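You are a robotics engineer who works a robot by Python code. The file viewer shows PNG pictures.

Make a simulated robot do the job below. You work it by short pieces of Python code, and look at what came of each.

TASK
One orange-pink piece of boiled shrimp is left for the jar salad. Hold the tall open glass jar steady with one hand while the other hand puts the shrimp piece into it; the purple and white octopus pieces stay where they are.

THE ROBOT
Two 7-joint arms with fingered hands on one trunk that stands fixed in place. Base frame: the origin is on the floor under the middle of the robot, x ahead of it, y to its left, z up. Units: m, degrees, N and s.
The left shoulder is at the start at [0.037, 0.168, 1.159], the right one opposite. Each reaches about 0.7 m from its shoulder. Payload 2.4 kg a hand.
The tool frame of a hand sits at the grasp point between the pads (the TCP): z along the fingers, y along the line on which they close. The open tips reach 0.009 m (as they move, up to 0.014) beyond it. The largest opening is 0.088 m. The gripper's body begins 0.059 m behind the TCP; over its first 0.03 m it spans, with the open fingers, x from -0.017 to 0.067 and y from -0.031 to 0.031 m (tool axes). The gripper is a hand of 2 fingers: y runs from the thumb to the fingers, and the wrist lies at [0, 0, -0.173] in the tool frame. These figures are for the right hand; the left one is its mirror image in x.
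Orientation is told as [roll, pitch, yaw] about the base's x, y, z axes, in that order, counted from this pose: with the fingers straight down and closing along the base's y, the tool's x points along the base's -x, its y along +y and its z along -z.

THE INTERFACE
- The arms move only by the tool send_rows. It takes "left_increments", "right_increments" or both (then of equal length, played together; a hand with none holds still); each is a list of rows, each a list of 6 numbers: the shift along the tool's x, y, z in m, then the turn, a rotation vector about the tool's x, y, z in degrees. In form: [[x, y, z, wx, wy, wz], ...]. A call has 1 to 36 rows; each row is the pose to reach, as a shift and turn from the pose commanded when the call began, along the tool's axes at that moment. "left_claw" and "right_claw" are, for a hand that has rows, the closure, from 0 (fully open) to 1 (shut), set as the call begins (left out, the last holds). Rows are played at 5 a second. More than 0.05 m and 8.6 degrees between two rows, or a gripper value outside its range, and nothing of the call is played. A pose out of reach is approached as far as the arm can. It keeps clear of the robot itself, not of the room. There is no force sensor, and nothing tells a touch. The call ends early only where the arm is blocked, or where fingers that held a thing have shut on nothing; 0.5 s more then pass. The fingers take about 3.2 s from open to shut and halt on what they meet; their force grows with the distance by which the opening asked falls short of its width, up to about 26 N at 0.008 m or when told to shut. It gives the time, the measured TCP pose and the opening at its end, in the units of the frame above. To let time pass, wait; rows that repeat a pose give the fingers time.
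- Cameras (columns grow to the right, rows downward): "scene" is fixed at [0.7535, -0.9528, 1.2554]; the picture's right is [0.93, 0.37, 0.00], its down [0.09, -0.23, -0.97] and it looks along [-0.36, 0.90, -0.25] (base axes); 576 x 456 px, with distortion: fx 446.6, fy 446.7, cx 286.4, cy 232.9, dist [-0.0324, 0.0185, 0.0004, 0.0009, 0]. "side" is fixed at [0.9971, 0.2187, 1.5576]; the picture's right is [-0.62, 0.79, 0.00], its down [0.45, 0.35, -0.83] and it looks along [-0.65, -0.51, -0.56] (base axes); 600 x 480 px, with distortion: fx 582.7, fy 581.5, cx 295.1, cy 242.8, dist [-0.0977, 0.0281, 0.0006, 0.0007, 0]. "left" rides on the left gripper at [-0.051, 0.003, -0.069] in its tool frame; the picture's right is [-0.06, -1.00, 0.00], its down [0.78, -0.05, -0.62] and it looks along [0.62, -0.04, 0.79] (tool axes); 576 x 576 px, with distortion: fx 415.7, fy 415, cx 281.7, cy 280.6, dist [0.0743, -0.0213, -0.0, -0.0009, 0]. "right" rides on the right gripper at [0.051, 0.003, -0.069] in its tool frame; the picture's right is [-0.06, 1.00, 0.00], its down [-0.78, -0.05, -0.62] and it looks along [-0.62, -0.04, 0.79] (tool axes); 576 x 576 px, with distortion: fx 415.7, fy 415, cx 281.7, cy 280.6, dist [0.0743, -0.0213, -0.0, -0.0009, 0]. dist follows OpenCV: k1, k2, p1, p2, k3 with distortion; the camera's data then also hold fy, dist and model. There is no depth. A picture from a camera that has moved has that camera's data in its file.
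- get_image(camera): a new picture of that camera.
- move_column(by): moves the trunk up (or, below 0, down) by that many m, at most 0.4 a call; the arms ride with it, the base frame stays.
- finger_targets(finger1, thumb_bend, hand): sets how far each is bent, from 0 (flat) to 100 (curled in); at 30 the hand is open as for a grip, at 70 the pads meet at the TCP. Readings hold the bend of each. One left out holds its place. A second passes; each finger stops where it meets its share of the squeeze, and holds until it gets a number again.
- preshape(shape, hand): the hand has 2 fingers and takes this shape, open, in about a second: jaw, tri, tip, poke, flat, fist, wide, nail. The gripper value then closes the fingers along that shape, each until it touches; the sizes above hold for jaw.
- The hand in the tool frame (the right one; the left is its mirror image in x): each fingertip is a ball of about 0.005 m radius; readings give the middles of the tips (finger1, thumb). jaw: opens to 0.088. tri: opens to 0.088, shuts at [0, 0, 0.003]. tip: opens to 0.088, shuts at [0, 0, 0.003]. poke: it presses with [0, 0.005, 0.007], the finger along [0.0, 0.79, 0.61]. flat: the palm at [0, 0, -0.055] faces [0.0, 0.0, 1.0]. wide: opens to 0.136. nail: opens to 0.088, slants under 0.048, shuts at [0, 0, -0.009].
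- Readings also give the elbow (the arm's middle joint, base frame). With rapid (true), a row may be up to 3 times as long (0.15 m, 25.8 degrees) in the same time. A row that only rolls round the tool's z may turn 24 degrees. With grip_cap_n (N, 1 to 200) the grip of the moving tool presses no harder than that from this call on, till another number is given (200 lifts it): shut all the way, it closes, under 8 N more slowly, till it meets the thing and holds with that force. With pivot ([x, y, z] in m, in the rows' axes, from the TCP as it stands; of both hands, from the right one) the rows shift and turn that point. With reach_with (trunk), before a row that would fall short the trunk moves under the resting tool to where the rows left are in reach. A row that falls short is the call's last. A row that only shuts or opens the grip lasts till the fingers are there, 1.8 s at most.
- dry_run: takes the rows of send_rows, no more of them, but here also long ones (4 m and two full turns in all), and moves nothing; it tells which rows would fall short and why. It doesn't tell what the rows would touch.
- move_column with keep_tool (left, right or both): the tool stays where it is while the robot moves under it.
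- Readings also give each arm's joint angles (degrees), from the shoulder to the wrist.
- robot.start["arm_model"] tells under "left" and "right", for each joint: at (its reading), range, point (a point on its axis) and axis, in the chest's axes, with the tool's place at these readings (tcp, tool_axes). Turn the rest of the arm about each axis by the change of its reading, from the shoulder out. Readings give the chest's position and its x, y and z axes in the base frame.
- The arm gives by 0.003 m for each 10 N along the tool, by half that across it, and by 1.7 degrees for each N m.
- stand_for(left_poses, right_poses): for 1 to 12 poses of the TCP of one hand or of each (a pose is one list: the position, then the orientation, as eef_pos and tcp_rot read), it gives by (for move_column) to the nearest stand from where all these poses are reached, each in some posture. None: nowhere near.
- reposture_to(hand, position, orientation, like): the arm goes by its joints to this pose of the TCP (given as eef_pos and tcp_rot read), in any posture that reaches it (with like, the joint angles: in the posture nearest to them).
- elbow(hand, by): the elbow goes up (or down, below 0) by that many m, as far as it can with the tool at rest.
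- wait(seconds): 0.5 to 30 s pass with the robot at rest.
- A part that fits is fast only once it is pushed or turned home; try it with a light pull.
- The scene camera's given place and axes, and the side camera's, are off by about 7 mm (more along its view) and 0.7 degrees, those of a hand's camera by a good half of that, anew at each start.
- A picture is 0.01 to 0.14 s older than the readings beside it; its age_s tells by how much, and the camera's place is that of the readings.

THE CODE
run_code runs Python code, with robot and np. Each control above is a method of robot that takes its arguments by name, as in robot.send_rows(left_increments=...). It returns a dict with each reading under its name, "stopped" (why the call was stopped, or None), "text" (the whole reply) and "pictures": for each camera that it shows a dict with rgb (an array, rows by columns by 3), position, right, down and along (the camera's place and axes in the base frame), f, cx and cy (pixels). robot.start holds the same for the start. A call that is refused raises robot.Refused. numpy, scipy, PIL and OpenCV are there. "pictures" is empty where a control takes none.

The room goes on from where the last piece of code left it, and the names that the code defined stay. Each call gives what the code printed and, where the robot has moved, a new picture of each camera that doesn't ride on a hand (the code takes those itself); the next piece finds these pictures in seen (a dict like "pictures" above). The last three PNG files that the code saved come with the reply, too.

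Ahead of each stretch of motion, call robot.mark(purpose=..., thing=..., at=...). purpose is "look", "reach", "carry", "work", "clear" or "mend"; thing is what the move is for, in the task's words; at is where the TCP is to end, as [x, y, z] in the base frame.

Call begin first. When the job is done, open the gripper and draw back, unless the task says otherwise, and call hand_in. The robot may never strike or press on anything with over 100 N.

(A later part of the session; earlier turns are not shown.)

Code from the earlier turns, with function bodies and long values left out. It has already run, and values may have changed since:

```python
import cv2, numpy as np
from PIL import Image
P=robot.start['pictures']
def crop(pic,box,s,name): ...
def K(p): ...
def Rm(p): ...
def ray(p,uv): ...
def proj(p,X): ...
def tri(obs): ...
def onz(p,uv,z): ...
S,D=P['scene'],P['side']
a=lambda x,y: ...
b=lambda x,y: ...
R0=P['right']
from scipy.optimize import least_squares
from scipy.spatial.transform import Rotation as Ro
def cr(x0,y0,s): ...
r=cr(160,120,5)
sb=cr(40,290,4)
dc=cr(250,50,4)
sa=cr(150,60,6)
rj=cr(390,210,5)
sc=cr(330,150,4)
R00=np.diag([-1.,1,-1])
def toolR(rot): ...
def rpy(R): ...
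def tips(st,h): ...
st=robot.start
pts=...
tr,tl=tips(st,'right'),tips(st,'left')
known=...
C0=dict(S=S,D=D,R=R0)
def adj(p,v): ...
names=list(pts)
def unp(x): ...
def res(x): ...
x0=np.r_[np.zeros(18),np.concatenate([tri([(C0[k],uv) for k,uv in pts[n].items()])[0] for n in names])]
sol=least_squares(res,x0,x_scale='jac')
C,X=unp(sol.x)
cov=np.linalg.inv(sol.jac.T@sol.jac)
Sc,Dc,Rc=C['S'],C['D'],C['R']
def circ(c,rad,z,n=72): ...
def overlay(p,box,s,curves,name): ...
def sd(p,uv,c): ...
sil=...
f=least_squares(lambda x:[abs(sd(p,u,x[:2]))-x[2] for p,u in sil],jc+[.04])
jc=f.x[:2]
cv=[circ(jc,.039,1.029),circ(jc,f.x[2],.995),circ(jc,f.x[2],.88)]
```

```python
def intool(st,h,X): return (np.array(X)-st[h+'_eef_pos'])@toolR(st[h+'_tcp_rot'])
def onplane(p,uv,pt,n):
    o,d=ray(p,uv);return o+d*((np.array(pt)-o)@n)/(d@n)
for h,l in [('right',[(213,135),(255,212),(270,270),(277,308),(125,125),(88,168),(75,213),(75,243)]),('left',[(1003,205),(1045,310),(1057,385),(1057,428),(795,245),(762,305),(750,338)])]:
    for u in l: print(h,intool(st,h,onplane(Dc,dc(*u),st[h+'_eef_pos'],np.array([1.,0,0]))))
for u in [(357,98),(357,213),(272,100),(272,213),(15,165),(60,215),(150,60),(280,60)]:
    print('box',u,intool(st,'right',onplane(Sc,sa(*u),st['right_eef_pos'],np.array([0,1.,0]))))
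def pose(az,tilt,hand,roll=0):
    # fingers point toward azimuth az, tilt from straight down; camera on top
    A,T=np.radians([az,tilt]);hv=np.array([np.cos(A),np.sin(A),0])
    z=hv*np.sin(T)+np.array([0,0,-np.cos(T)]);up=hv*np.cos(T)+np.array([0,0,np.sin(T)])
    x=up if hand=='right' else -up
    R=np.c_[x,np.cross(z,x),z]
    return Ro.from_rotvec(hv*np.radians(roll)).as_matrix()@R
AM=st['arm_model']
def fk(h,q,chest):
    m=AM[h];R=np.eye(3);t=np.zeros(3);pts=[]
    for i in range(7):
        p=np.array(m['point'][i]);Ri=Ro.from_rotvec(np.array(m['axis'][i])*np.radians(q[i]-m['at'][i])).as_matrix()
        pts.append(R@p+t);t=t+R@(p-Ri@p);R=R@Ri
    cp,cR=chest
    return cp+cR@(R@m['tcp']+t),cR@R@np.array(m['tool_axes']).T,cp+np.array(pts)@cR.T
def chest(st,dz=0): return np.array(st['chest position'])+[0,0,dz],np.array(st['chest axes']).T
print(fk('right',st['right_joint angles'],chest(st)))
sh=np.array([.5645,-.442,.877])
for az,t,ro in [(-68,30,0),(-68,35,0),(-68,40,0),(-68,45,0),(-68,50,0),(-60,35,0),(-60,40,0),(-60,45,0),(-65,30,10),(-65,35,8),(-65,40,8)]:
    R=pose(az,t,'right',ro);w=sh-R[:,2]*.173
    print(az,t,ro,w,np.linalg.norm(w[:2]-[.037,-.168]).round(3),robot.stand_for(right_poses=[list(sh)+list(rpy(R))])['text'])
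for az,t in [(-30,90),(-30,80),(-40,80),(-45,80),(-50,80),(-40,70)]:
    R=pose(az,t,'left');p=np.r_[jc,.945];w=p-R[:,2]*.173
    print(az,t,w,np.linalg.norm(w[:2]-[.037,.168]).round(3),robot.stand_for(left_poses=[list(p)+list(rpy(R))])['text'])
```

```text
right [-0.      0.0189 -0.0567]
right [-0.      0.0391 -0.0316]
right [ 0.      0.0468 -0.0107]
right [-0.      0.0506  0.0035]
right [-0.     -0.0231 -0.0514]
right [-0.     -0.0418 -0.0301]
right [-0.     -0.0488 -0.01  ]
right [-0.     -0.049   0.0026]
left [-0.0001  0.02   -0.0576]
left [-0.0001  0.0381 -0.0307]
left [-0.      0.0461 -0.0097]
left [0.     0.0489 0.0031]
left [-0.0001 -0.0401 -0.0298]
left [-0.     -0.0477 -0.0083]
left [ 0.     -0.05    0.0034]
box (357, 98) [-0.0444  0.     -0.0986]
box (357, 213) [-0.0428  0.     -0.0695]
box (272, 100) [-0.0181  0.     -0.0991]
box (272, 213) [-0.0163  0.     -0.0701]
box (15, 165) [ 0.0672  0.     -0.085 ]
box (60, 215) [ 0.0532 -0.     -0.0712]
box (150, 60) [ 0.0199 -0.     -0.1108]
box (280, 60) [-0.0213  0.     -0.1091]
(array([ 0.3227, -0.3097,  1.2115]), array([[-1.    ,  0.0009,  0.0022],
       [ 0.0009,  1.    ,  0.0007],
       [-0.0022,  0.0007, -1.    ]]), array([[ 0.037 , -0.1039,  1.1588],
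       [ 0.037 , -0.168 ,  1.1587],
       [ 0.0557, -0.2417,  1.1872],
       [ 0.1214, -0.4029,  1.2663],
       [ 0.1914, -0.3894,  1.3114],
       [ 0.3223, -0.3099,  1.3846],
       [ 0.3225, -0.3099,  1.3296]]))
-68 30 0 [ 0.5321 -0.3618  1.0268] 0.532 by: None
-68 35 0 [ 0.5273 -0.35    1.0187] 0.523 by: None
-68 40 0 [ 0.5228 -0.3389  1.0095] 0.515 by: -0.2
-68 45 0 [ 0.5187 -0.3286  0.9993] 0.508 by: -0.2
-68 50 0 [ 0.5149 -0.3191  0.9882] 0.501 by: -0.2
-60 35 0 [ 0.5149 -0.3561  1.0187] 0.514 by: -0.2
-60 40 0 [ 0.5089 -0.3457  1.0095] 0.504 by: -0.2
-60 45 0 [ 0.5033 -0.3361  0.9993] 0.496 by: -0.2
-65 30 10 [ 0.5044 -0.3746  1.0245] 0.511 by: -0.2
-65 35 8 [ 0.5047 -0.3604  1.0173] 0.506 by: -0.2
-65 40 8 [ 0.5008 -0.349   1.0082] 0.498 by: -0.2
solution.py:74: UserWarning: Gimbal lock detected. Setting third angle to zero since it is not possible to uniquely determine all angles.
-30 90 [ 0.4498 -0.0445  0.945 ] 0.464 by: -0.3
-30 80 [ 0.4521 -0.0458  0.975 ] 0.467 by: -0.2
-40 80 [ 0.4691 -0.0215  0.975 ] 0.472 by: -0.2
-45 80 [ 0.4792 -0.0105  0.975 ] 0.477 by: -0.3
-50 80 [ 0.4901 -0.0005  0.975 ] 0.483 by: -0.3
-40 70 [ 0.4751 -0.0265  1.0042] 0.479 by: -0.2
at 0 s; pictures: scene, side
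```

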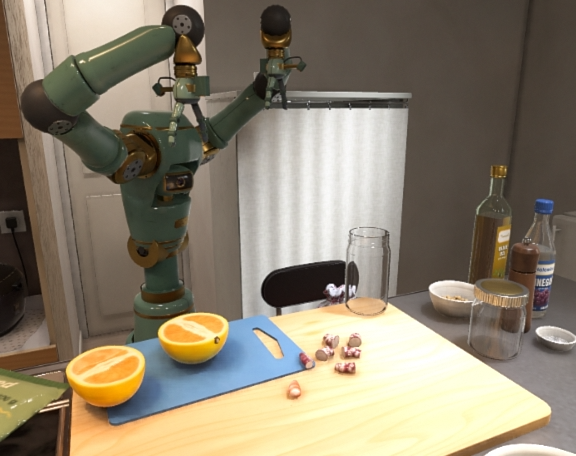

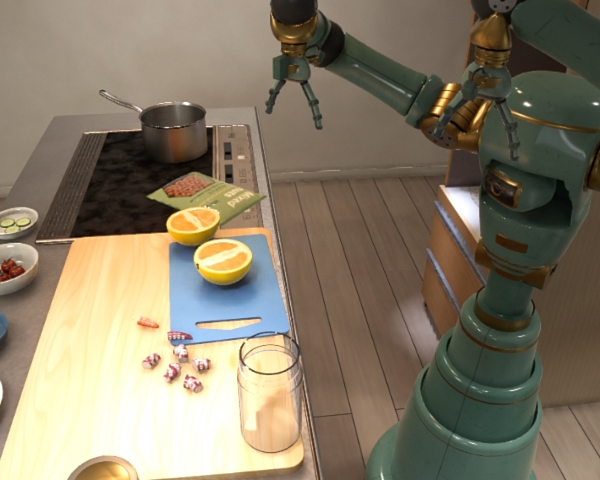

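```python
import warnings;warnings.filterwarnings('ignore')
from scipy.spatial.transform import Slerp
cmd={h:(np.array(st[h+'_eef_pos']),toolR(st[h+'_tcp_rot'])) for h in('left','right')}
def rows(h,poses,base=None):
    p0,R0_=base or cmd[h]
    return [[float(v) for v in np.r_[R0_.T@(p-p0),Ro.from_matrix(R0_.T@R).as_rotvec(degrees=True)]] for p,R in poses]
def line(A,B,n,ease=False):
    sl=Slerp([0,1],Ro.from_matrix([A[1],B[1]]));o=[]
    for i in range(1,n+1):
        s=i/n
        if ease:s=s*s*(3-2*s)
        o.append((A[0]+(B[0]-A[0])*s,sl(s).as_matrix()))
    return o
for dz in (0.06,0.1,0.14):
  for az,t,ro in [(-68,35,0),(-68,40,0),(-60,35,0),(-60,40,0),(-62,38,5)]:
    B=(sh+[0,0,dz],pose(az,t,'right',ro))
    d=robot.dry_run(right_increments=rows('right',line(cmd['right'],B,6)));print(dz,az,t,ro,d['text'])
for dz in (0.06,0.1,0.14):
  for az,t in [(-30,85),(-40,80)]:
    B=(np.r_[jc,.945+dz],pose(az,t,'left'))
    d=robot.dry_run(left_increments=rows('left',line(cmd['left'],B,6)));print(dz,az,t,d['text'])
print(d)
```

```text
0.06 -68 35 0 right hand would fall short: row 6 (row 6: the arm is stretched; short by 0.005 m and 1.0 degrees; the last pose is in reach with the trunk moved by -0.05 m; with reach_with the robot looks for a place from which the rows are in reach)
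right fingertips at the last pose, as now bent (base frame): [[0.518, -0.461, 0.934], [0.609, -0.424, 0.935]]
0.06 -68 40 0 every row is in reach
right fingertips at the last pose, as now bent (base frame): [[0.518, -0.461, 0.934], [0.609, -0.424, 0.935]]
0.06 -60 35 0 every row is in reach
right fingertips at the last pose, as now bent (base frame): [[0.522, -0.467, 0.934], [0.606, -0.417, 0.935]]
0.06 -60 40 0 every row is in reach
right fingertips at the last pose, as now bent (base frame): [[0.522, -0.467, 0.934], [0.606, -0.417, 0.935]]
0.06 -62 38 5 every row is in reach
right fingertips at the last pose, as now bent (base frame): [[0.521, -0.465, 0.93], [0.607, -0.419, 0.939]]
0.1 -68 35 0 every row is in reach
right fingertips at the last pose, as now bent (base frame): [[0.518, -0.461, 0.974], [0.609, -0.424, 0.975]]
0.1 -68 40 0 every row is in reach
right fingertips at the last pose, as now bent (base frame): [[0.518, -0.461, 0.974], [0.609, -0.424, 0.975]]
0.1 -60 35 0 every row is in reach
right fingertips at the last pose, as now bent (base frame): [[0.522, -0.467, 0.974], [0.606, -0.417, 0.975]]
0.1 -60 40 0 every row is in reach
right fingertips at the last pose, as now bent (base frame): [[0.522, -0.467, 0.974], [0.606, -0.417, 0.975]]
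0.1 -62 38 5 every row is in reach
right fingertips at the last pose, as now bent (base frame): [[0.521, -0.465, 0.97], [0.607, -0.419, 0.979]]
0.14 -68 35 0 every row is in reach
right fingertips at the last pose, as now bent (base frame): [[0.518, -0.461, 1.014], [0.609, -0.424, 1.015]]
0.14 -68 40 0 every row is in reach
right fingertips at the last pose, as now bent (base frame): [[0.518, -0.461, 1.014], [0.609, -0.424, 1.015]]
0.14 -60 35 0 every row is in reach
right fingertips at the last pose, as now bent (base frame): [[0.521, -0.467, 1.014], [0.606, -0.417, 1.015]]
0.14 -60 40 0 every row is in reach
right fingertips at the last pose, as now bent (base frame): [[0.522, -0.467, 1.014], [0.606, -0.417, 1.015]]
0.14 -62 38 5 every row is in reach
right fingertips at the last pose, as now bent (base frame): [[0.521, -0.465, 1.01], [0.607, -0.419, 1.019]]
0.06 -30 85 left hand would fall short: row 6 (row 6: joint 5 at its end (1 is at the shoulder); short by 0.06 m and 14.0 degrees; another posture of the arm reaches the last pose; with reach_with the robot looks for a place from which the rows are in reach)
left fingertips at the last pose, as now bent (base frame): [[0.625, -0.088, 1.005], [0.575, -0.174, 1.005]]
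0.06 -40 80 every row is in reach
left fingertips at the last pose, as now bent (base frame): [[0.631, -0.094, 1.005], [0.568, -0.169, 1.005]]
0.1 -30 85 left hand would fall short: row 6 (row 6: joint 5 at its end (1 is at the shoulder); short by 0.044 m and 11.0 degrees; another posture of the arm reaches the last pose; with reach_with the robot looks for a place from which the rows are in reach)
left fingertips at the last pose, as now bent (base frame): [[0.625, -0.088, 1.045], [0.575, -0.174, 1.045]]
0.1 -40 80 every row is in reach
left fingertips at the last pose, as now bent (base frame): [[0.631, -0.093, 1.045], [0.568, -0.169, 1.045]]
0.14 -30 85 left hand would fall short: row 6 (row 6: joint 5 at its end (1 is at the shoulder); short by 0.029 m and 8.0 degrees; another posture of the arm reaches the last pose; with reach_with the robot looks for a place from which the rows are in reach)
left fingertips at the last pose, as now bent (base frame): [[0.625, -0.088, 1.085], [0.575, -0.174, 1.085]]
0.14 -40 80 every row is in reach
left fingertips at the last pose, as now bent (base frame): [[0.631, -0.093, 1.085], [0.568, -0.169, 1.085]]
{'stopped': None, 'text': 'every row is in reach\nleft fingertips at the last pose, as now bent (base frame): [[0.631, -0.093, 1.085], [0.568, -0.169, 1.085]]', 'every row is in reach': '', 'left fingertips at the last pose, as now bent (base frame)': [[0.631, -0.093, 1.085], [0.568, -0.169, 1.085]], 'pictures': {}}
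at 0 s; pictures: scene, side
```

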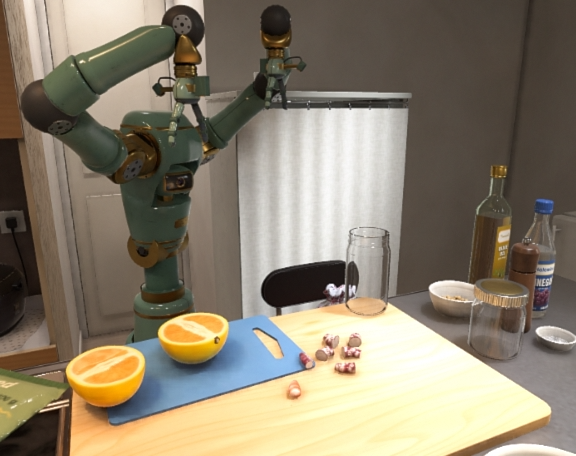

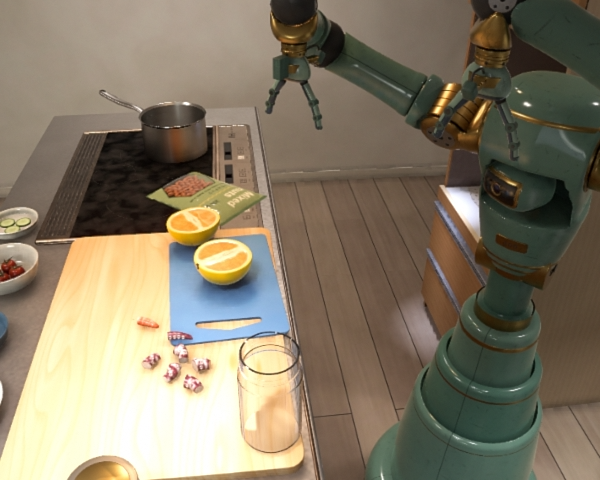

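```python
def show(s):
    print('stopped',s['stopped'],'t',s.get('t'))
    for h in('left','right'):
        print(h,*[s.get(h+'_'+k) for k in('eef_pos','tcp_rot','width','bend','fingertips','joint angles','elbow')])
    print(s.get('chest position'),s.get('chest axes'))
RL=pose(-50,80,'left');GL=np.r_[jc,.938];preL=(GL-RL[:,2]*.085,RL)
RR=pose(-65,39,'right');preR=(sh-RR[:,2]*.03+[0,0,.03],RR)
robot.mark(purpose='reach',thing='tall open glass jar',at=[float(v) for v in preL[0]])
s=robot.move_column(by=-0.11);show(s)
s=robot.preshape(shape='wide',hand='left');show(s)
cmd={h:(np.array(s[h+'_eef_pos']),toolR(s[h+'_tcp_rot'])) for h in('left','right')}
pl=line(cmd['left'],preL,22,True);pr=line(cmd['right'],preR,22,True)
def steps(h,ps):
    q=[cmd[h]]+ps
    return max(np.linalg.norm(a_[0]-b_[0]) for a_,b_ in zip(q,q[1:])),max(np.degrees(Ro.from_matrix(a_[1].T@b_[1]).magnitude()) for a_,b_ in zip(q,q[1:]))
print(steps('left',pl),steps('right',pr))
print(robot.dry_run(left_increments=rows('left',pl),right_increments=rows('right',pr))['text'])
def simik(h,q,ch,ps):
    q=np.array(q,float);lo,hi=np.array(AM[h]['range']).T;out=[]
    for p,R in ps:
        q0=np.clip(q,lo+.01,hi-.01)
        def f(x):
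            a_,b_,_=fk(h,x,ch);return np.r_[(a_-p)*1000,Ro.from_matrix(b_.T@R).as_rotvec(degrees=True)*3,(x-q0)*.03]
        o=least_squares(f,q0,bounds=(lo,hi));q=o.x;out.append((q.round(0),fk(h,q,ch)[2][3],np.linalg.norm(o.fun[:3]).round(1)))
    return out
for h,ps in(('left',pl+[(GL,RL)]),('right',pr+[(sh,RR)])):
    for o in simik(h,s[h+'_joint angles'],chest(s),ps)[::2]:print(h,*o)
```

```text
stopped None t 1.9
left [0.3571, -0.0069, 1.1558] [0.1, -0.1, 0.0] 0.0882 [30.0, 30.0] [[-0.0004, 0.0493, 0.0032], [0.0002, -0.0505, 0.0032]] [133.7, 11.9, -78.8, 73.8, -58.1, 115.3, -17.1] [0.2636, 0.1977, 1.2129]
right [0.3252, -0.3106, 1.1014] [0.0, 0.0, 0.0] 0.088 [30.0, 30.0] [[-0.0002, 0.049, 0.0038], [0.0001, -0.0498, 0.0029]] [160.0, 66.6, -119.0, 98.6, -62.1, 115.4, 122.2] [0.1229, -0.4063, 1.1594]
[0.0361, -0.0004, 1.0497] [[0.9914, 0.0002, -0.1309], [0.0, 1.0, 0.0013], [0.1309, -0.0013, 0.9914]]
stopped None t 2.8
left [0.3578, -0.0068, 1.1566] [0.1, 0.0, 0.0] 0.134 [0.0, 0.0] [[0.0007, 0.0725, -0.0123], [-0.0002, -0.0716, -0.0133]] [133.6, 11.9, -78.8, 73.9, -58.1, 115.2, -17.2] [0.2663, 0.1966, 1.2123]
right [0.3273, -0.3115, 1.1003] [0.0, 0.1, 0.0] 0.088 [30.0, 30.0] [[-0.0002, 0.049, 0.0038], [0.0001, -0.0498, 0.0029]] [159.9, 66.6, -119.0, 98.6, -62.2, 115.3, 122.2] [0.1253, -0.4082, 1.1538]
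[0.0363, -0.0004, 1.0497] [[0.9914, 0.0002, -0.1312], [0.0, 1.0, 0.0014], [0.1312, -0.0014, 0.9914]]
(np.float64(0.019293665540763855), np.float64(6.262199316848593)) (np.float64(0.02087919977133441), np.float64(8.099431028249752))
every row is in reach
left fingertips at the last pose, as now bent (base frame): [[0.592, -0.011, 0.955], [0.481, -0.103, 0.955]]
right fingertips at the last pose, as now bent (base frame): [[0.512, -0.446, 0.928], [0.601, -0.404, 0.929]]
left [133.  11. -79.  73. -59. 115. -18.] [0.2686 0.1961 1.2105] 0.0
left [132.  13. -79.  77. -62. 111. -20.] [0.2712 0.2028 1.2057] 0.0
left [130.  15. -79.  82. -68. 104. -22.] [0.2758 0.2149 1.1958] 0.0
left [126.  19. -80.  90. -76.  95. -25.] [0.2817 0.2309 1.1802] 0.0
left [122.  23. -81.  98. -86.  84. -27.] [0.2877 0.2484 1.1584] 0.0
left [116.  26. -83. 104. -99.  71. -29.] [0.2929 0.2649 1.1307] 0.0
left [ 108.   29.  -85.  107. -114.   58.  -31.] [0.2966 0.2774 1.0982] 0.0
left [ 101.   31.  -86.  106. -128.   45.  -33.] [0.2984 0.2838 1.0633] 0.0
left [  93.   31.  -86.  101. -140.   33.  -35.] [0.2984 0.2833 1.03  ] 0.0
left [  87.   29.  -84.   96. -148.   23.  -38.] [0.2975 0.2782 1.0038] 0.0
left [  83.   28.  -83.   92. -152.   17.  -39.] [0.2967 0.2731 0.9895] 0.0
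left [  88.    8.  -92.   61. -148.    4.  -38.] [0.3204 0.1812 1.0034] 0.0
right [ 159.   66. -120.   97.  -63.  115.  120.] [ 0.1267 -0.4043  1.1569] 0.0
right [ 157.   65. -120.   96.  -65.  114.  113.] [ 0.1339 -0.4012  1.1584] 0.0
right [ 153.   62. -121.   93.  -69.  113.  102.] [ 0.1471 -0.3952  1.1604] 0.0
right [ 148.   59. -123.   88.  -75.  111.   86.] [ 0.1648 -0.3864  1.1615] 0.0
right [ 143.   55. -124.   84.  -81.  107.   69.] [ 0.1849 -0.3757  1.1602] 0.0
right [ 138.   52. -126.   79.  -87.  101.   52.] [ 0.2049 -0.3644  1.1553] 0.0
right [ 133.   48. -128.   74.  -92.   94.   36.] [ 0.2227 -0.3539  1.1469] 0.0
right [ 128.   46. -129.   69.  -97.   86.   21.] [ 0.2375 -0.3451  1.136 ] 0.0
right [ 123.   44. -130.   64. -100.   79.    9.] [ 0.2492 -0.338   1.1242] 0.0
right [ 120.   42. -130.   59. -101.   73.   -0.] [ 0.2576 -0.3324  1.1136] 0.0
right [ 118.   41. -130.   56. -102.   69.   -6.] [ 0.2622 -0.3291  1.1069] 0.0
right [ 108.   39. -130.   46. -101.   61.   -8.] [ 0.2759 -0.3196  1.0716] 0.0
at 3 s; pictures: scene, side
```

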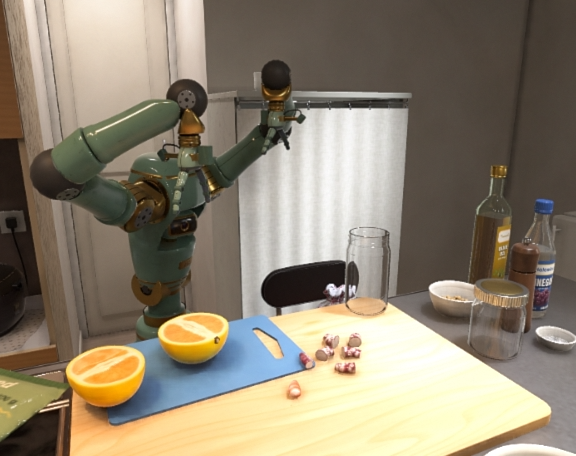

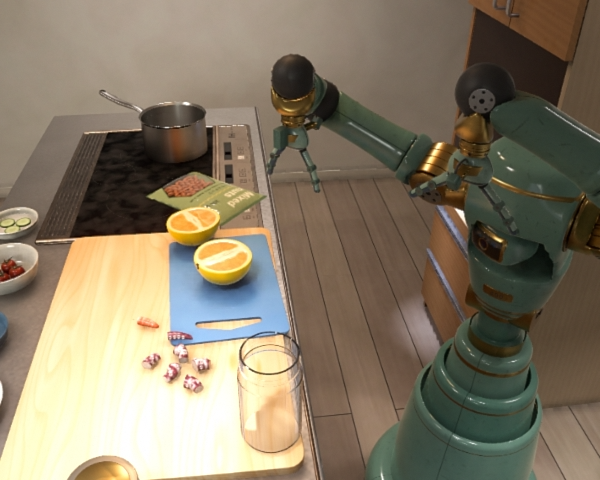

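```python
RL=pose(-57,78,'left');GL=np.r_[jc,.938];hL=np.r_[RL[:2,2],0];hL/=np.linalg.norm(hL)
preL=(GL-hL*.07+[0,0,.012],RL)
RR=pose(-67,35,'right');preR=(sh-RR[:,2]*.025+[0,0,.025],RR)
pl=line(cmd['left'],preL,22,True);pr=line(cmd['right'],preR,22,True)
print(steps('left',pl),steps('right',pr))
hp=np.array([[0,y,z] for y,z in[(.078,-.01),(-.078,-.01),(.05,-.03),(-.05,-.03),(0,-.055)]]+[[-.067,0,-.07],[.044,0,-.07]])
print('jar clearance',min(np.linalg.norm((p+hp@R.T)[:,:2]-jc,axis=1).min() for p,R in pl)-.0423)
for o in simik('left',s['left_joint angles'],chest(s),pl+[(GL,RL)])[-3:]:print(*o)
d=robot.dry_run(left_increments=rows('left',pl+[(GL,RL)]),right_increments=rows('right',pr+[(sh,RR)]));print(d['text'])
assert d['text'].startswith('every row')
def go(**kw):
    args={}
    for h in('left','right'):
        if h in kw: args[h+'_increments']=rows(h,kw[h])
    args.update({k:v for k,v in kw.items() if k not in('left','right')})
    s=robot.send_rows(**args)
    for h in('left','right'):
        if h in kw: cmd[h]=kw[h][-1]
    show(s);return s
robot.mark(purpose='reach',thing='tall open glass jar (left hand) and shrimp piece (right hand)',at=[float(v) for v in preL[0]])
s=go(left=pl,right=pr,right_claw=0.55)
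print(s['text'])
L1=robot.get_image(camera='left')['pictures']['left'];R1=robot.get_image(camera='right')['pictures']['right'];s1=s
crop(L1,(0,0,576,576),2,'l.png');crop(R1,(0,0,576,576),2,'r.png')
```

```text
(np.float64(0.020224506835256683), np.float64(6.383883522034958)) (np.float64(0.021395648762730753), np.float64(7.9183456312766225))
jar clearance 0.06891742390030953
[  98.   24. -104.   81. -108.   -1.  -69.] [0.3099 0.2562 1.0459] 0.0
[  99.   24. -106.   80. -108.   -3.  -68.] [0.3107 0.254  1.0483] 0.0
[ 103.    3. -123.   55. -114.  -15.  -44.] [0.3239 0.16   1.0587] 0.0
every row is in reach
left fingertips at the last pose, as now bent (base frame): [[0.653, -0.081, 0.941], [0.531, -0.159, 0.941]]
right fingertips at the last pose, as now bent (base frame): [[0.519, -0.462, 0.874], [0.61, -0.422, 0.875]]
stopped None t 8.4
left [0.5602, -0.072, 0.9505] [0.3, -77.8, -57.4] 0.1358 [0.0, 0.0] [[-0.0004, 0.0726, -0.0145], [-0.0004, -0.073, -0.0131]] [97.5, 25.7, -102.6, 82.8, -111.5, -0.4, -67.0] [0.3051, 0.2611, 1.0413]
right [0.5574, -0.4271, 0.9225] [0.1, 35.0, 113.1] 0.0396 [52.0, 52.0] [[-0.0002, 0.0247, 0.0044], [0.0009, -0.0257, 0.0023]] [114.7, 41.4, -125.0, 52.1, -100.4, 71.4, -9.6] [0.2654, -0.3295, 1.1003]
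[0.0373, -0.0006, 1.0499] [[0.9912, 0.0001, -0.1323], [0.0, 1.0, 0.0008], [0.1323, -0.0008, 0.9912]]
t: 8.4
left_eef_pos: [0.5602, -0.072, 0.9505]
left_tcp_rot: [0.3, -77.8, -57.4]
left_width: 0.1358
left_shape: wide
left_bend: [0.0, 0.0]
left_fingertips: [[-0.0004, 0.0726, -0.0145], [-0.0004, -0.073, -0.0131]]
left_joint angles: [97.5, 25.7, -102.6, 82.8, -111.5, -0.4, -67.0]
left_elbow: [0.3051, 0.2611, 1.0413]
right_eef_pos: [0.5574, -0.4271, 0.9225]
right_tcp_rot: [0.1, 35.0, 113.1]
right_width: 0.0396
right_shape: jaw
right_bend: [52.0, 52.0]
right_fingertips: [[-0.0002, 0.0247, 0.0044], [0.0009, -0.0257, 0.0023]]
right_joint angles: [114.7, 41.4, -125.0, 52.1, -100.4, 71.4, -9.6]
right_elbow: [0.2654, -0.3295, 1.1003]
left joints allow a turn about the tool's z of: [150.0, -250.0]
right joints allow a turn about the tool's z of: [180.0, -160.0]
trunk travel left (down, up): [-0.278, 0.572]
chest position: [0.0373, -0.0006, 1.0499]
chest axes: [[0.9912, 0.0001, -0.1323], [0.0, 1.0, 0.0008], [0.1323, -0.0008, 0.9912]]
at 8 s; pictures: scene, side, l.png, r.png
```

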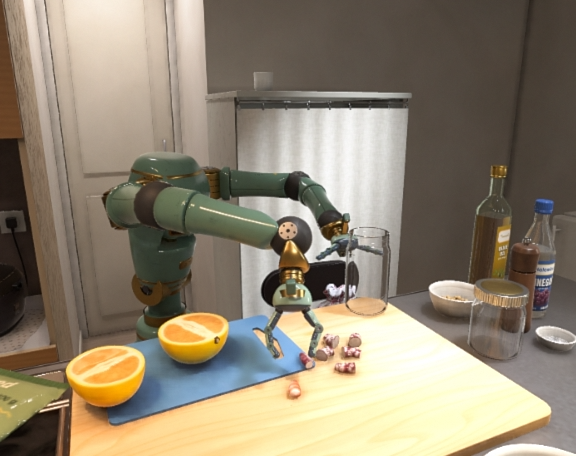

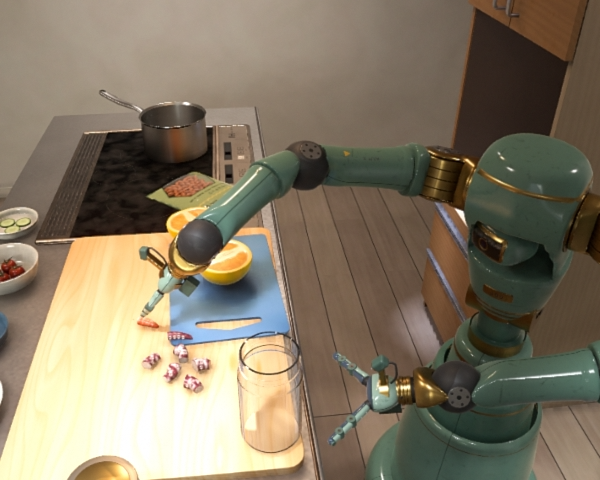

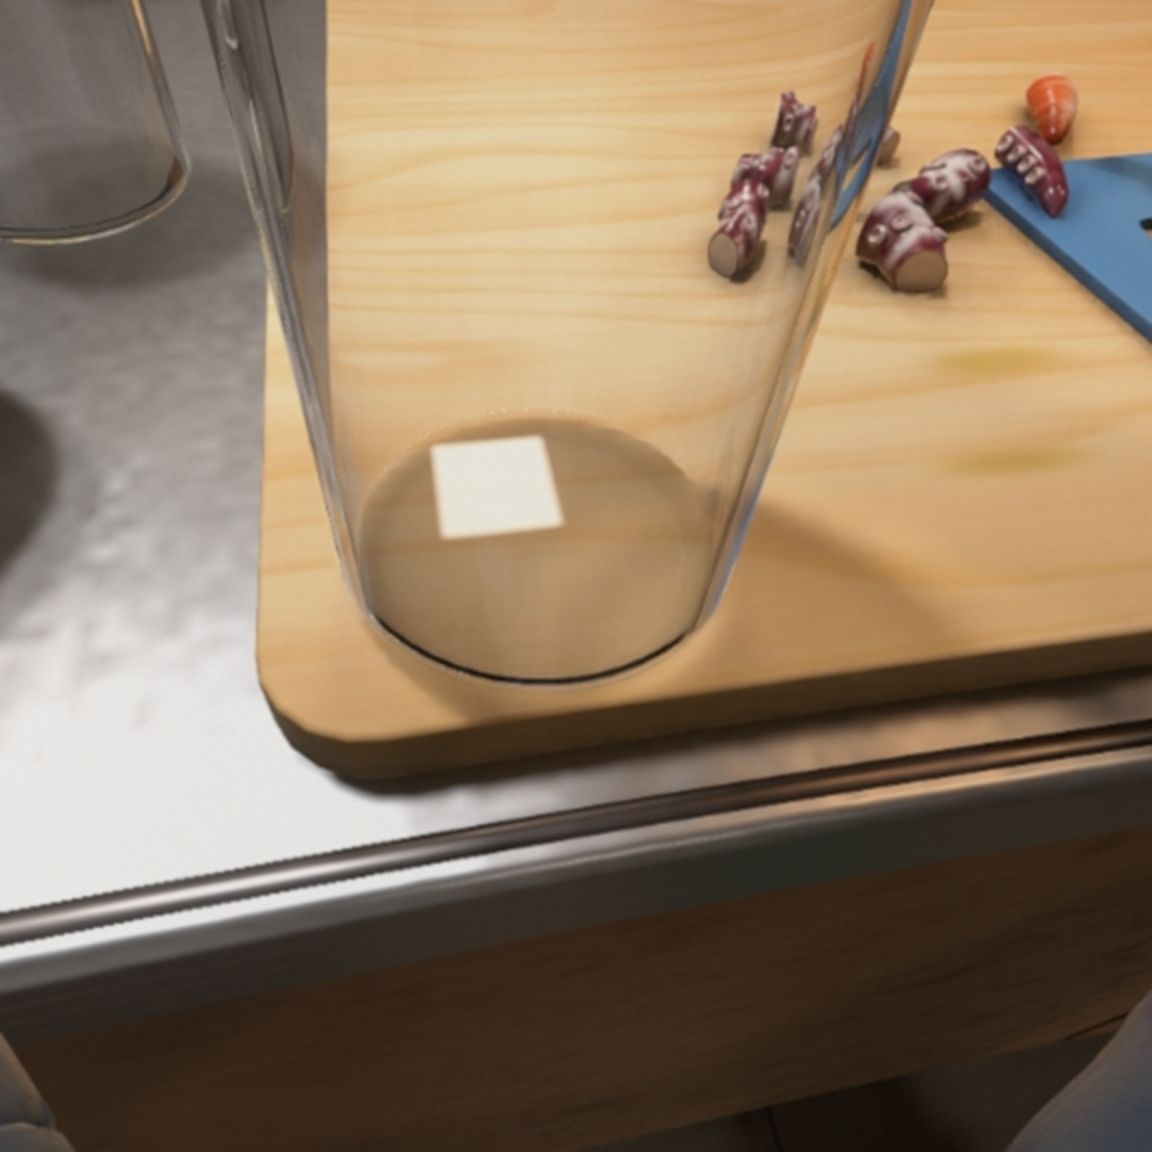

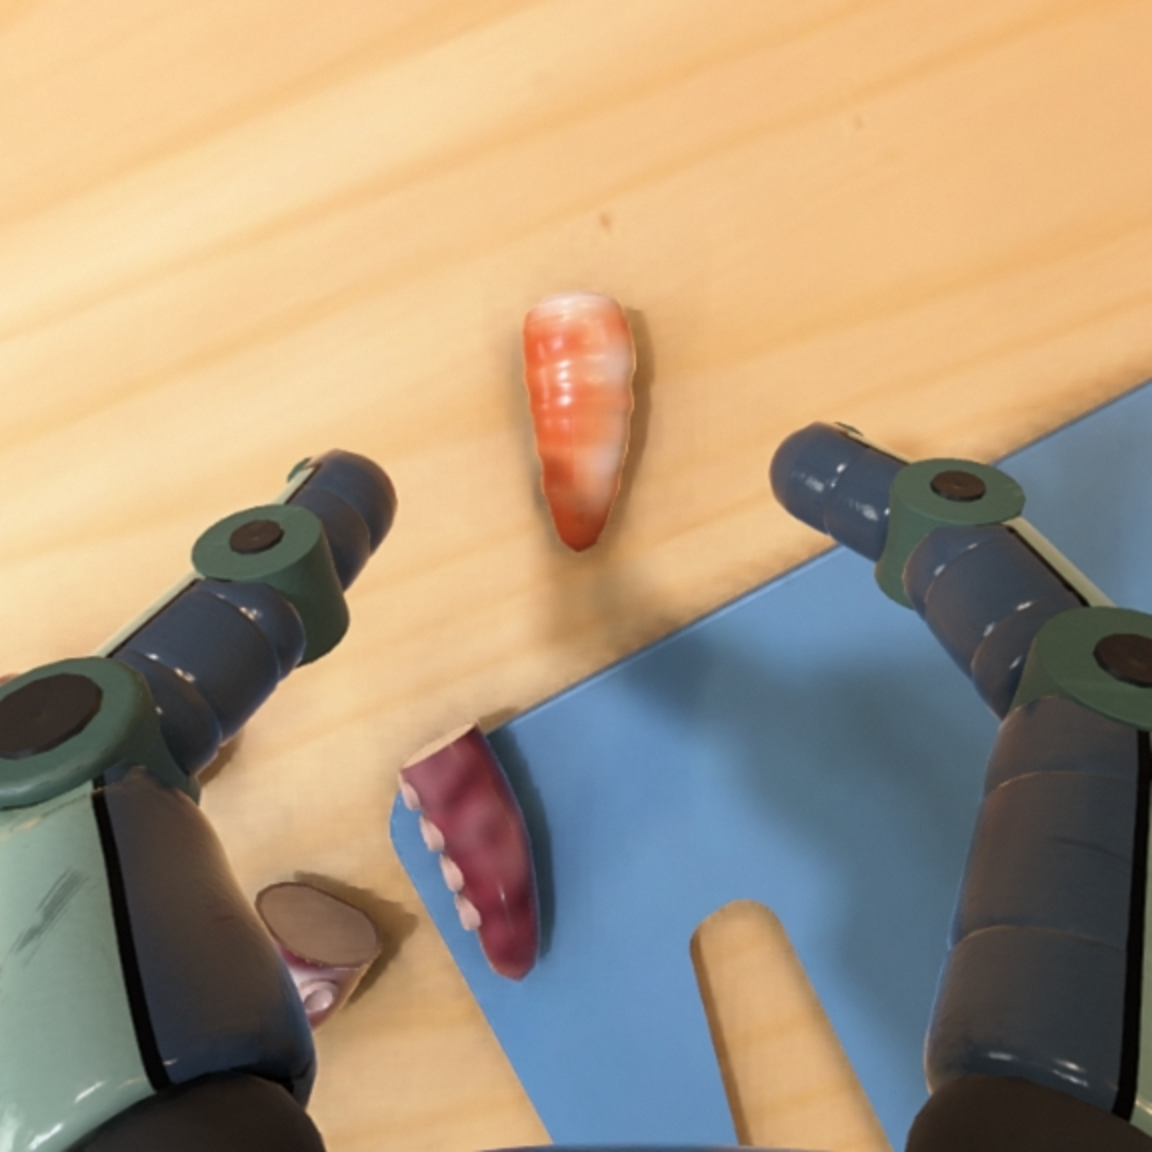

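```python
h2=cr(0,0,2)
pts['shr_tip'].update(R1=h2(580,548),L1=h2(1054,139))
pts['shr_thick'].update(R1=h2(577,300))
pts['octtip'].update(R1=h2(518,978),L1=h2(1055,213))
pts['slot1'].update(R1=h2(722,909))
pts['speck'].update(R1=h2(605,221))
C0.update(R1=R1,L1=L1);mount=dict(S=0,D=1,R=2,R1=2,L1=3)
t1=tips(s1,'right')
known2=known+[('R1',t1[0],h2(818,470)),('R1',t1[1],h2(348,500))]
def unp(x): return {k:adj(C0[k],x[6*i:6*i+6]) for k,i in mount.items()},x[24:].reshape(-1,3)
def res(x):
    C,X=unp(x);o=[]
    for n,p in zip(names,X):
        for k,uv in pts[n].items(): o+=list((proj(C[k],p)[0]-uv)/(2. if k=='R1' else 1.2 if k=='L1' else .7))
    for k,p,uv in known2:o+=list((proj(C[k],p)[0]-uv)/(4. if k=='R1' else 1.))
    sg=np.array([.005,.005,.008,.5,.5,.5])
    o+=list(x[:6]/sg)+list(x[6:12]/sg)+list(x[12:18]/sg/.55)+list(x[18:24]/sg/.55)
    return np.array(o)
sol2=least_squares(res,np.r_[sol.x[:18],np.zeros(6),sol.x[18:]],x_scale='jac');C,X=unp(sol2.x)
MV=sol2.x[:24].reshape(4,6);print(MV,sol2.cost);print(sol2.fun.round(1))
cov=np.linalg.inv(sol2.jac.T@sol2.jac)
for i,(n,p) in enumerate(zip(names,X)):print(n,p,np.sqrt(np.diag(cov))[24+3*i:27+3*i])
Sc,Dc,Rc=C['S'],C['D'],C['R']
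sil=[(Sc,a(433,250)),(Sc,a(427,440)),(Sc,a(653,230)),(Sc,a(640,440)),(Dc,b(587,450)),(Dc,b(603,690)),(Dc,b(915,440)),(Dc,b(908,690)),(Rc,rj(118,365)),(Rc,rj(255,725)),(Rc,rj(480,245)),(Rc,rj(635,480))]+[(C['L1'],h2(*u)) for u in[(200,0),(340,570),(935,0),(725,595)]]
f=least_squares(lambda x:[abs(sd(p,u,x[:2]))-x[2] for p,u in sil],list(jc)+[.04]);print(f.x,f.fun)
for u in[(524,345),(636,345),(528,390),(633,390),(538,450),(627,450),(580,385),(580,548),(577,295)]:print(u,onz(C['R1'],h2(*u),.878))
S1=adj(seen['scene'],MV[0]);D1=adj(seen['side'],MV[1])
overlay(S1,(240,290,350,410),8,[t1],'a.png');overlay(D1,(110,230,400,460),4,[t1,tips(s1,'left')],'b.png')
```

```text
[[ 0.0041  0.0043 -0.0064  0.9008 -0.1332 -0.2662]
 [-0.001   0.0002  0.0045  0.0084 -0.1125  0.637 ]
 [-0.0014  0.0035 -0.0002  0.2532  0.4576 -0.0371]
 [-0.0015 -0.0019  0.0002 -0.1004  0.0644  0.0761]] 25.36284298920265
[ 0.   0.3 -0.5  0.  -0.2  0.3  0.1 -0.  -0.   0.6  0.8 -0.9 -0.2  0.1 -0.5  0.1  0.3  0.4 -0.4  0.1  0.3  0.2 -0.3 -0.2 -1.   0.3  0.2  0.3  0.2
  0.6  1.1 -0.9  0.1  1.  -0.4 -0.2  0.6 -0.2 -0.9 -0.3  0.1  0.6  0.   0.3  0.4  1.  -0.8 -2.2  0.9 -0.4  0.5  0.1  0.4 -0.3 -0.2 -0.1 -0.2 -0.8
 -0.4  0.6 -0.3 -0.3 -1.   0.5 -0.6 -0.1  0.8  0.4  0.4 -0.3  1.9  0.9 -1.5  0.7  0.3 -0.  -1.  -0.6  0.7 -0.7 -0.  -0.3 -0.6  0.3  0.3 -0.3  0.2
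 -0.2  0.5  0.4  0.2 -0.4  0.3  0.1 -0.7 -0.2 -0.3 -0.3 -0.2  0.3  0.  -0.8 -0.6 -0.4  0.   0.7  0.6  0.5  0.1  0.1 -0.2 -0.2  0.8  0.9 -0.8  1.8
 -0.3 -0.5 -0.2  0.   0.6  0.  -0.2  1.3 -0.5  1.3 -0.   0.9  1.7 -0.1 -0.5 -0.7  0.  -0.4  0.2  0.3]
shr_tip [ 0.557  -0.42    0.8732] [0.0007 0.0007 0.0016]
shr_thick [ 0.5709 -0.456   0.8784] [0.0007 0.0007 0.0016]
octtip [ 0.542  -0.351   0.8769] [0.0007 0.0007 0.0014]
apex [ 0.4853 -0.318   0.8734] [0.0008 0.0008 0.0015]
slot1 [ 0.5145 -0.373   0.8745] [0.0007 0.0007 0.0014]
slot2 [ 0.4312 -0.2949  0.8749] [0.0008 0.0008 0.0015]
stem [ 0.4409 -0.4406  0.925 ] [0.0008 0.0008 0.0014]
o1 [ 0.6194 -0.3648  0.8762] [0.0009 0.0009 0.0017]
o2 [ 0.6127 -0.2769  0.8782] [0.001  0.0009 0.0016]
o3 [ 0.6161 -0.3203  0.8772] [0.001  0.0009 0.0016]
o4 [ 0.5779 -0.3377  0.8775] [0.0009 0.0009 0.0016]
o5 [ 0.5765 -0.2967  0.8782] [0.0009 0.0009 0.0016]
speck [ 0.5715 -0.4715  0.8696] [0.0007 0.0008 0.0016]
rim [ 0.6008 -0.1295  1.0291] [0.0013 0.0014 0.0015]
[ 0.6012 -0.1293  0.0428] [-0.0004 -0.0005 -0.0012 -0.0013 -0.      0.0004 -0.0004 -0.0006 -0.0006  0.0006 -0.0004 -0.0007  0.0015  0.0016  0.0011  0.0009]
(524, 345) [ 0.5761 -0.4471  0.878 ]
(636, 345) [ 0.5597 -0.453   0.878 ]
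(528, 390) [ 0.5731 -0.4409  0.878 ]
(633, 390) [ 0.5577 -0.4464  0.878 ]
(538, 450) [ 0.5685 -0.4326  0.878 ]
(627, 450) [ 0.5554 -0.4374  0.878 ]
(580, 385) [ 0.5658 -0.4443  0.878 ]
(580, 548) [ 0.557  -0.4204  0.878 ]
(577, 295) [ 0.5709 -0.457   0.878 ]
at 8 s; pictures: a.png, b.png
```

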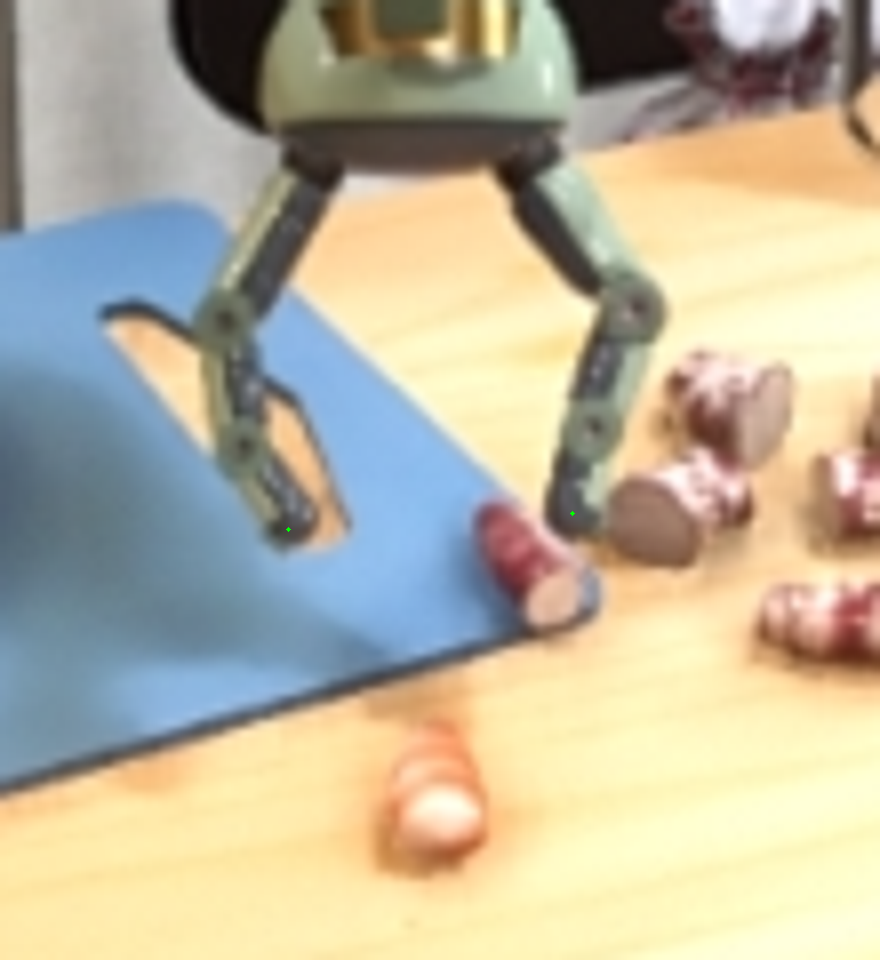

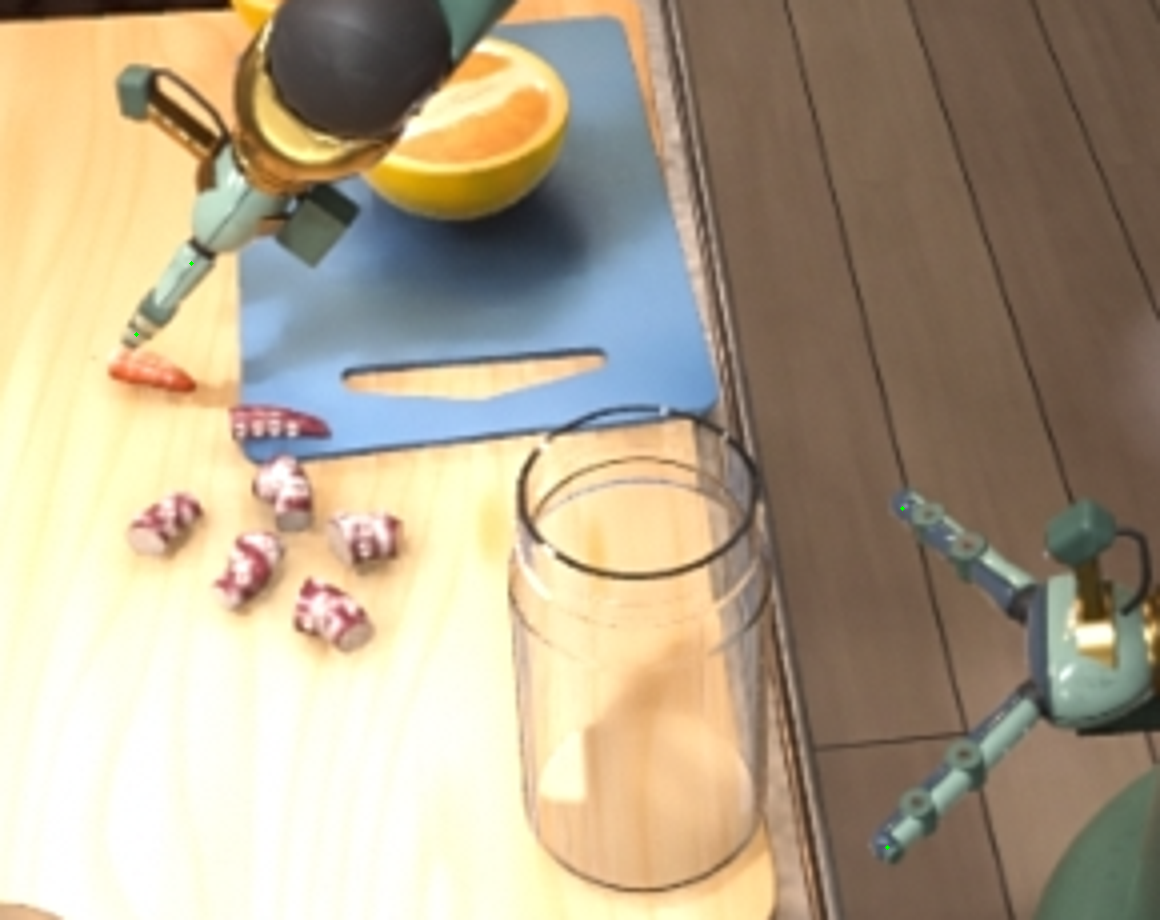

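```python
jc=f.x[:2].copy()
cmd['left']=((cmd['left'][0]+np.array(s['left_eef_pos']))/2,RL)
cmd['right']=(np.array(s['right_eef_pos']),RR)
GL=np.r_[jc,.938]-hL*.0005
GR=np.array([.5657,-.4443,.8767])-RR@np.array([0,-.0005,.0034])
robot.mark(purpose='reach',thing='tall open glass jar (left hand) and shrimp piece (right hand)',at=[float(v) for v in GL])
s=go(left=line(cmd['left'],(GL,RL),9,True),right=line(cmd['right'],(GR,RR),9,True))
print(GL,GR)
L2=adj(robot.get_image(camera='left')['pictures']['left'],MV[3]);R2=adj(robot.get_image(camera='right')['pictures']['right'],MV[2])
if s['stopped'] is None and np.linalg.norm(np.array(s['left_eef_pos'])-GL)<.004:
    robot.mark(purpose='reach',thing='tall open glass jar',at=[float(v) for v in GL])
    s=go(left=[cmd['left']],left_claw=1.0,grip_cap_n=10)
L3=adj(robot.get_image(camera='left')['pictures']['left'],MV[3])
Image.fromarray(np.hstack([L2['rgb'],L3['rgb']])).save('l.png');crop(R2,(0,0,576,576),2,'r.png')
D2=adj(robot.get_image(camera='side')['pictures']['side'],MV[1])
cv=[circ(jc,.0375,1.0295),circ(jc,.0425,.88)]
overlay(D2,(110,230,400,470),4,cv,'b.png')
```

```text
stopped None t 11.3
left [0.6008, -0.1285, 0.9383] [0.0, -77.8, -57.2] 0.1358 [0.0, 0.0] [[-0.0004, 0.0726, -0.0145], [-0.0004, -0.073, -0.0131]] [103.8, 4.7, -122.5, 57.7, -112.0, -14.8, -47.5] [0.323, 0.1638, 1.0663]
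right [0.5645, -0.4427, 0.8791] [0.1, 35.0, 113.1] 0.0396 [52.0, 52.0] [[-0.0002, 0.0247, 0.0044], [0.0009, -0.0257, 0.0023]] [106.7, 39.0, -123.8, 42.7, -99.2, 65.3, -12.7] [0.2784, -0.3215, 1.0699]
[0.0376, -0.0011, 1.0499] [[0.9912, 0.0002, -0.1325], [0.0, 1.0, 0.0013], [0.1325, -0.0013, 0.9912]]
[ 0.6009 -0.1289  0.938 ] [ 0.5645 -0.4427  0.8795]
stopped None t 13.8
left [0.6009, -0.1281, 0.9384] [0.1, -77.8, -57.3] 0.0842 [34.0, 31.0] [[0.0001, 0.044, 0.0041], [0.0001, -0.047, 0.0034]] [103.8, 4.8, -122.4, 57.7, -112.0, -14.7, -47.6] [0.323, 0.1638, 1.0663]
right [0.5645, -0.4427, 0.8792] [0.0, 35.0, 113.1] 0.0396 [52.0, 52.0] [[-0.0002, 0.0247, 0.0044], [0.0009, -0.0257, 0.0023]] [106.6, 39.0, -123.8, 42.7, -99.2, 65.3, -12.8] [0.2784, -0.3215, 1.0699]
[0.0375, -0.001, 1.0499] [[0.9912, 0.0002, -0.1324], [-0.0001, 1.0, 0.0012], [0.1324, -0.0011, 0.9912]]
at 14 s; pictures: scene, side, l.png, r.png, b.png
```

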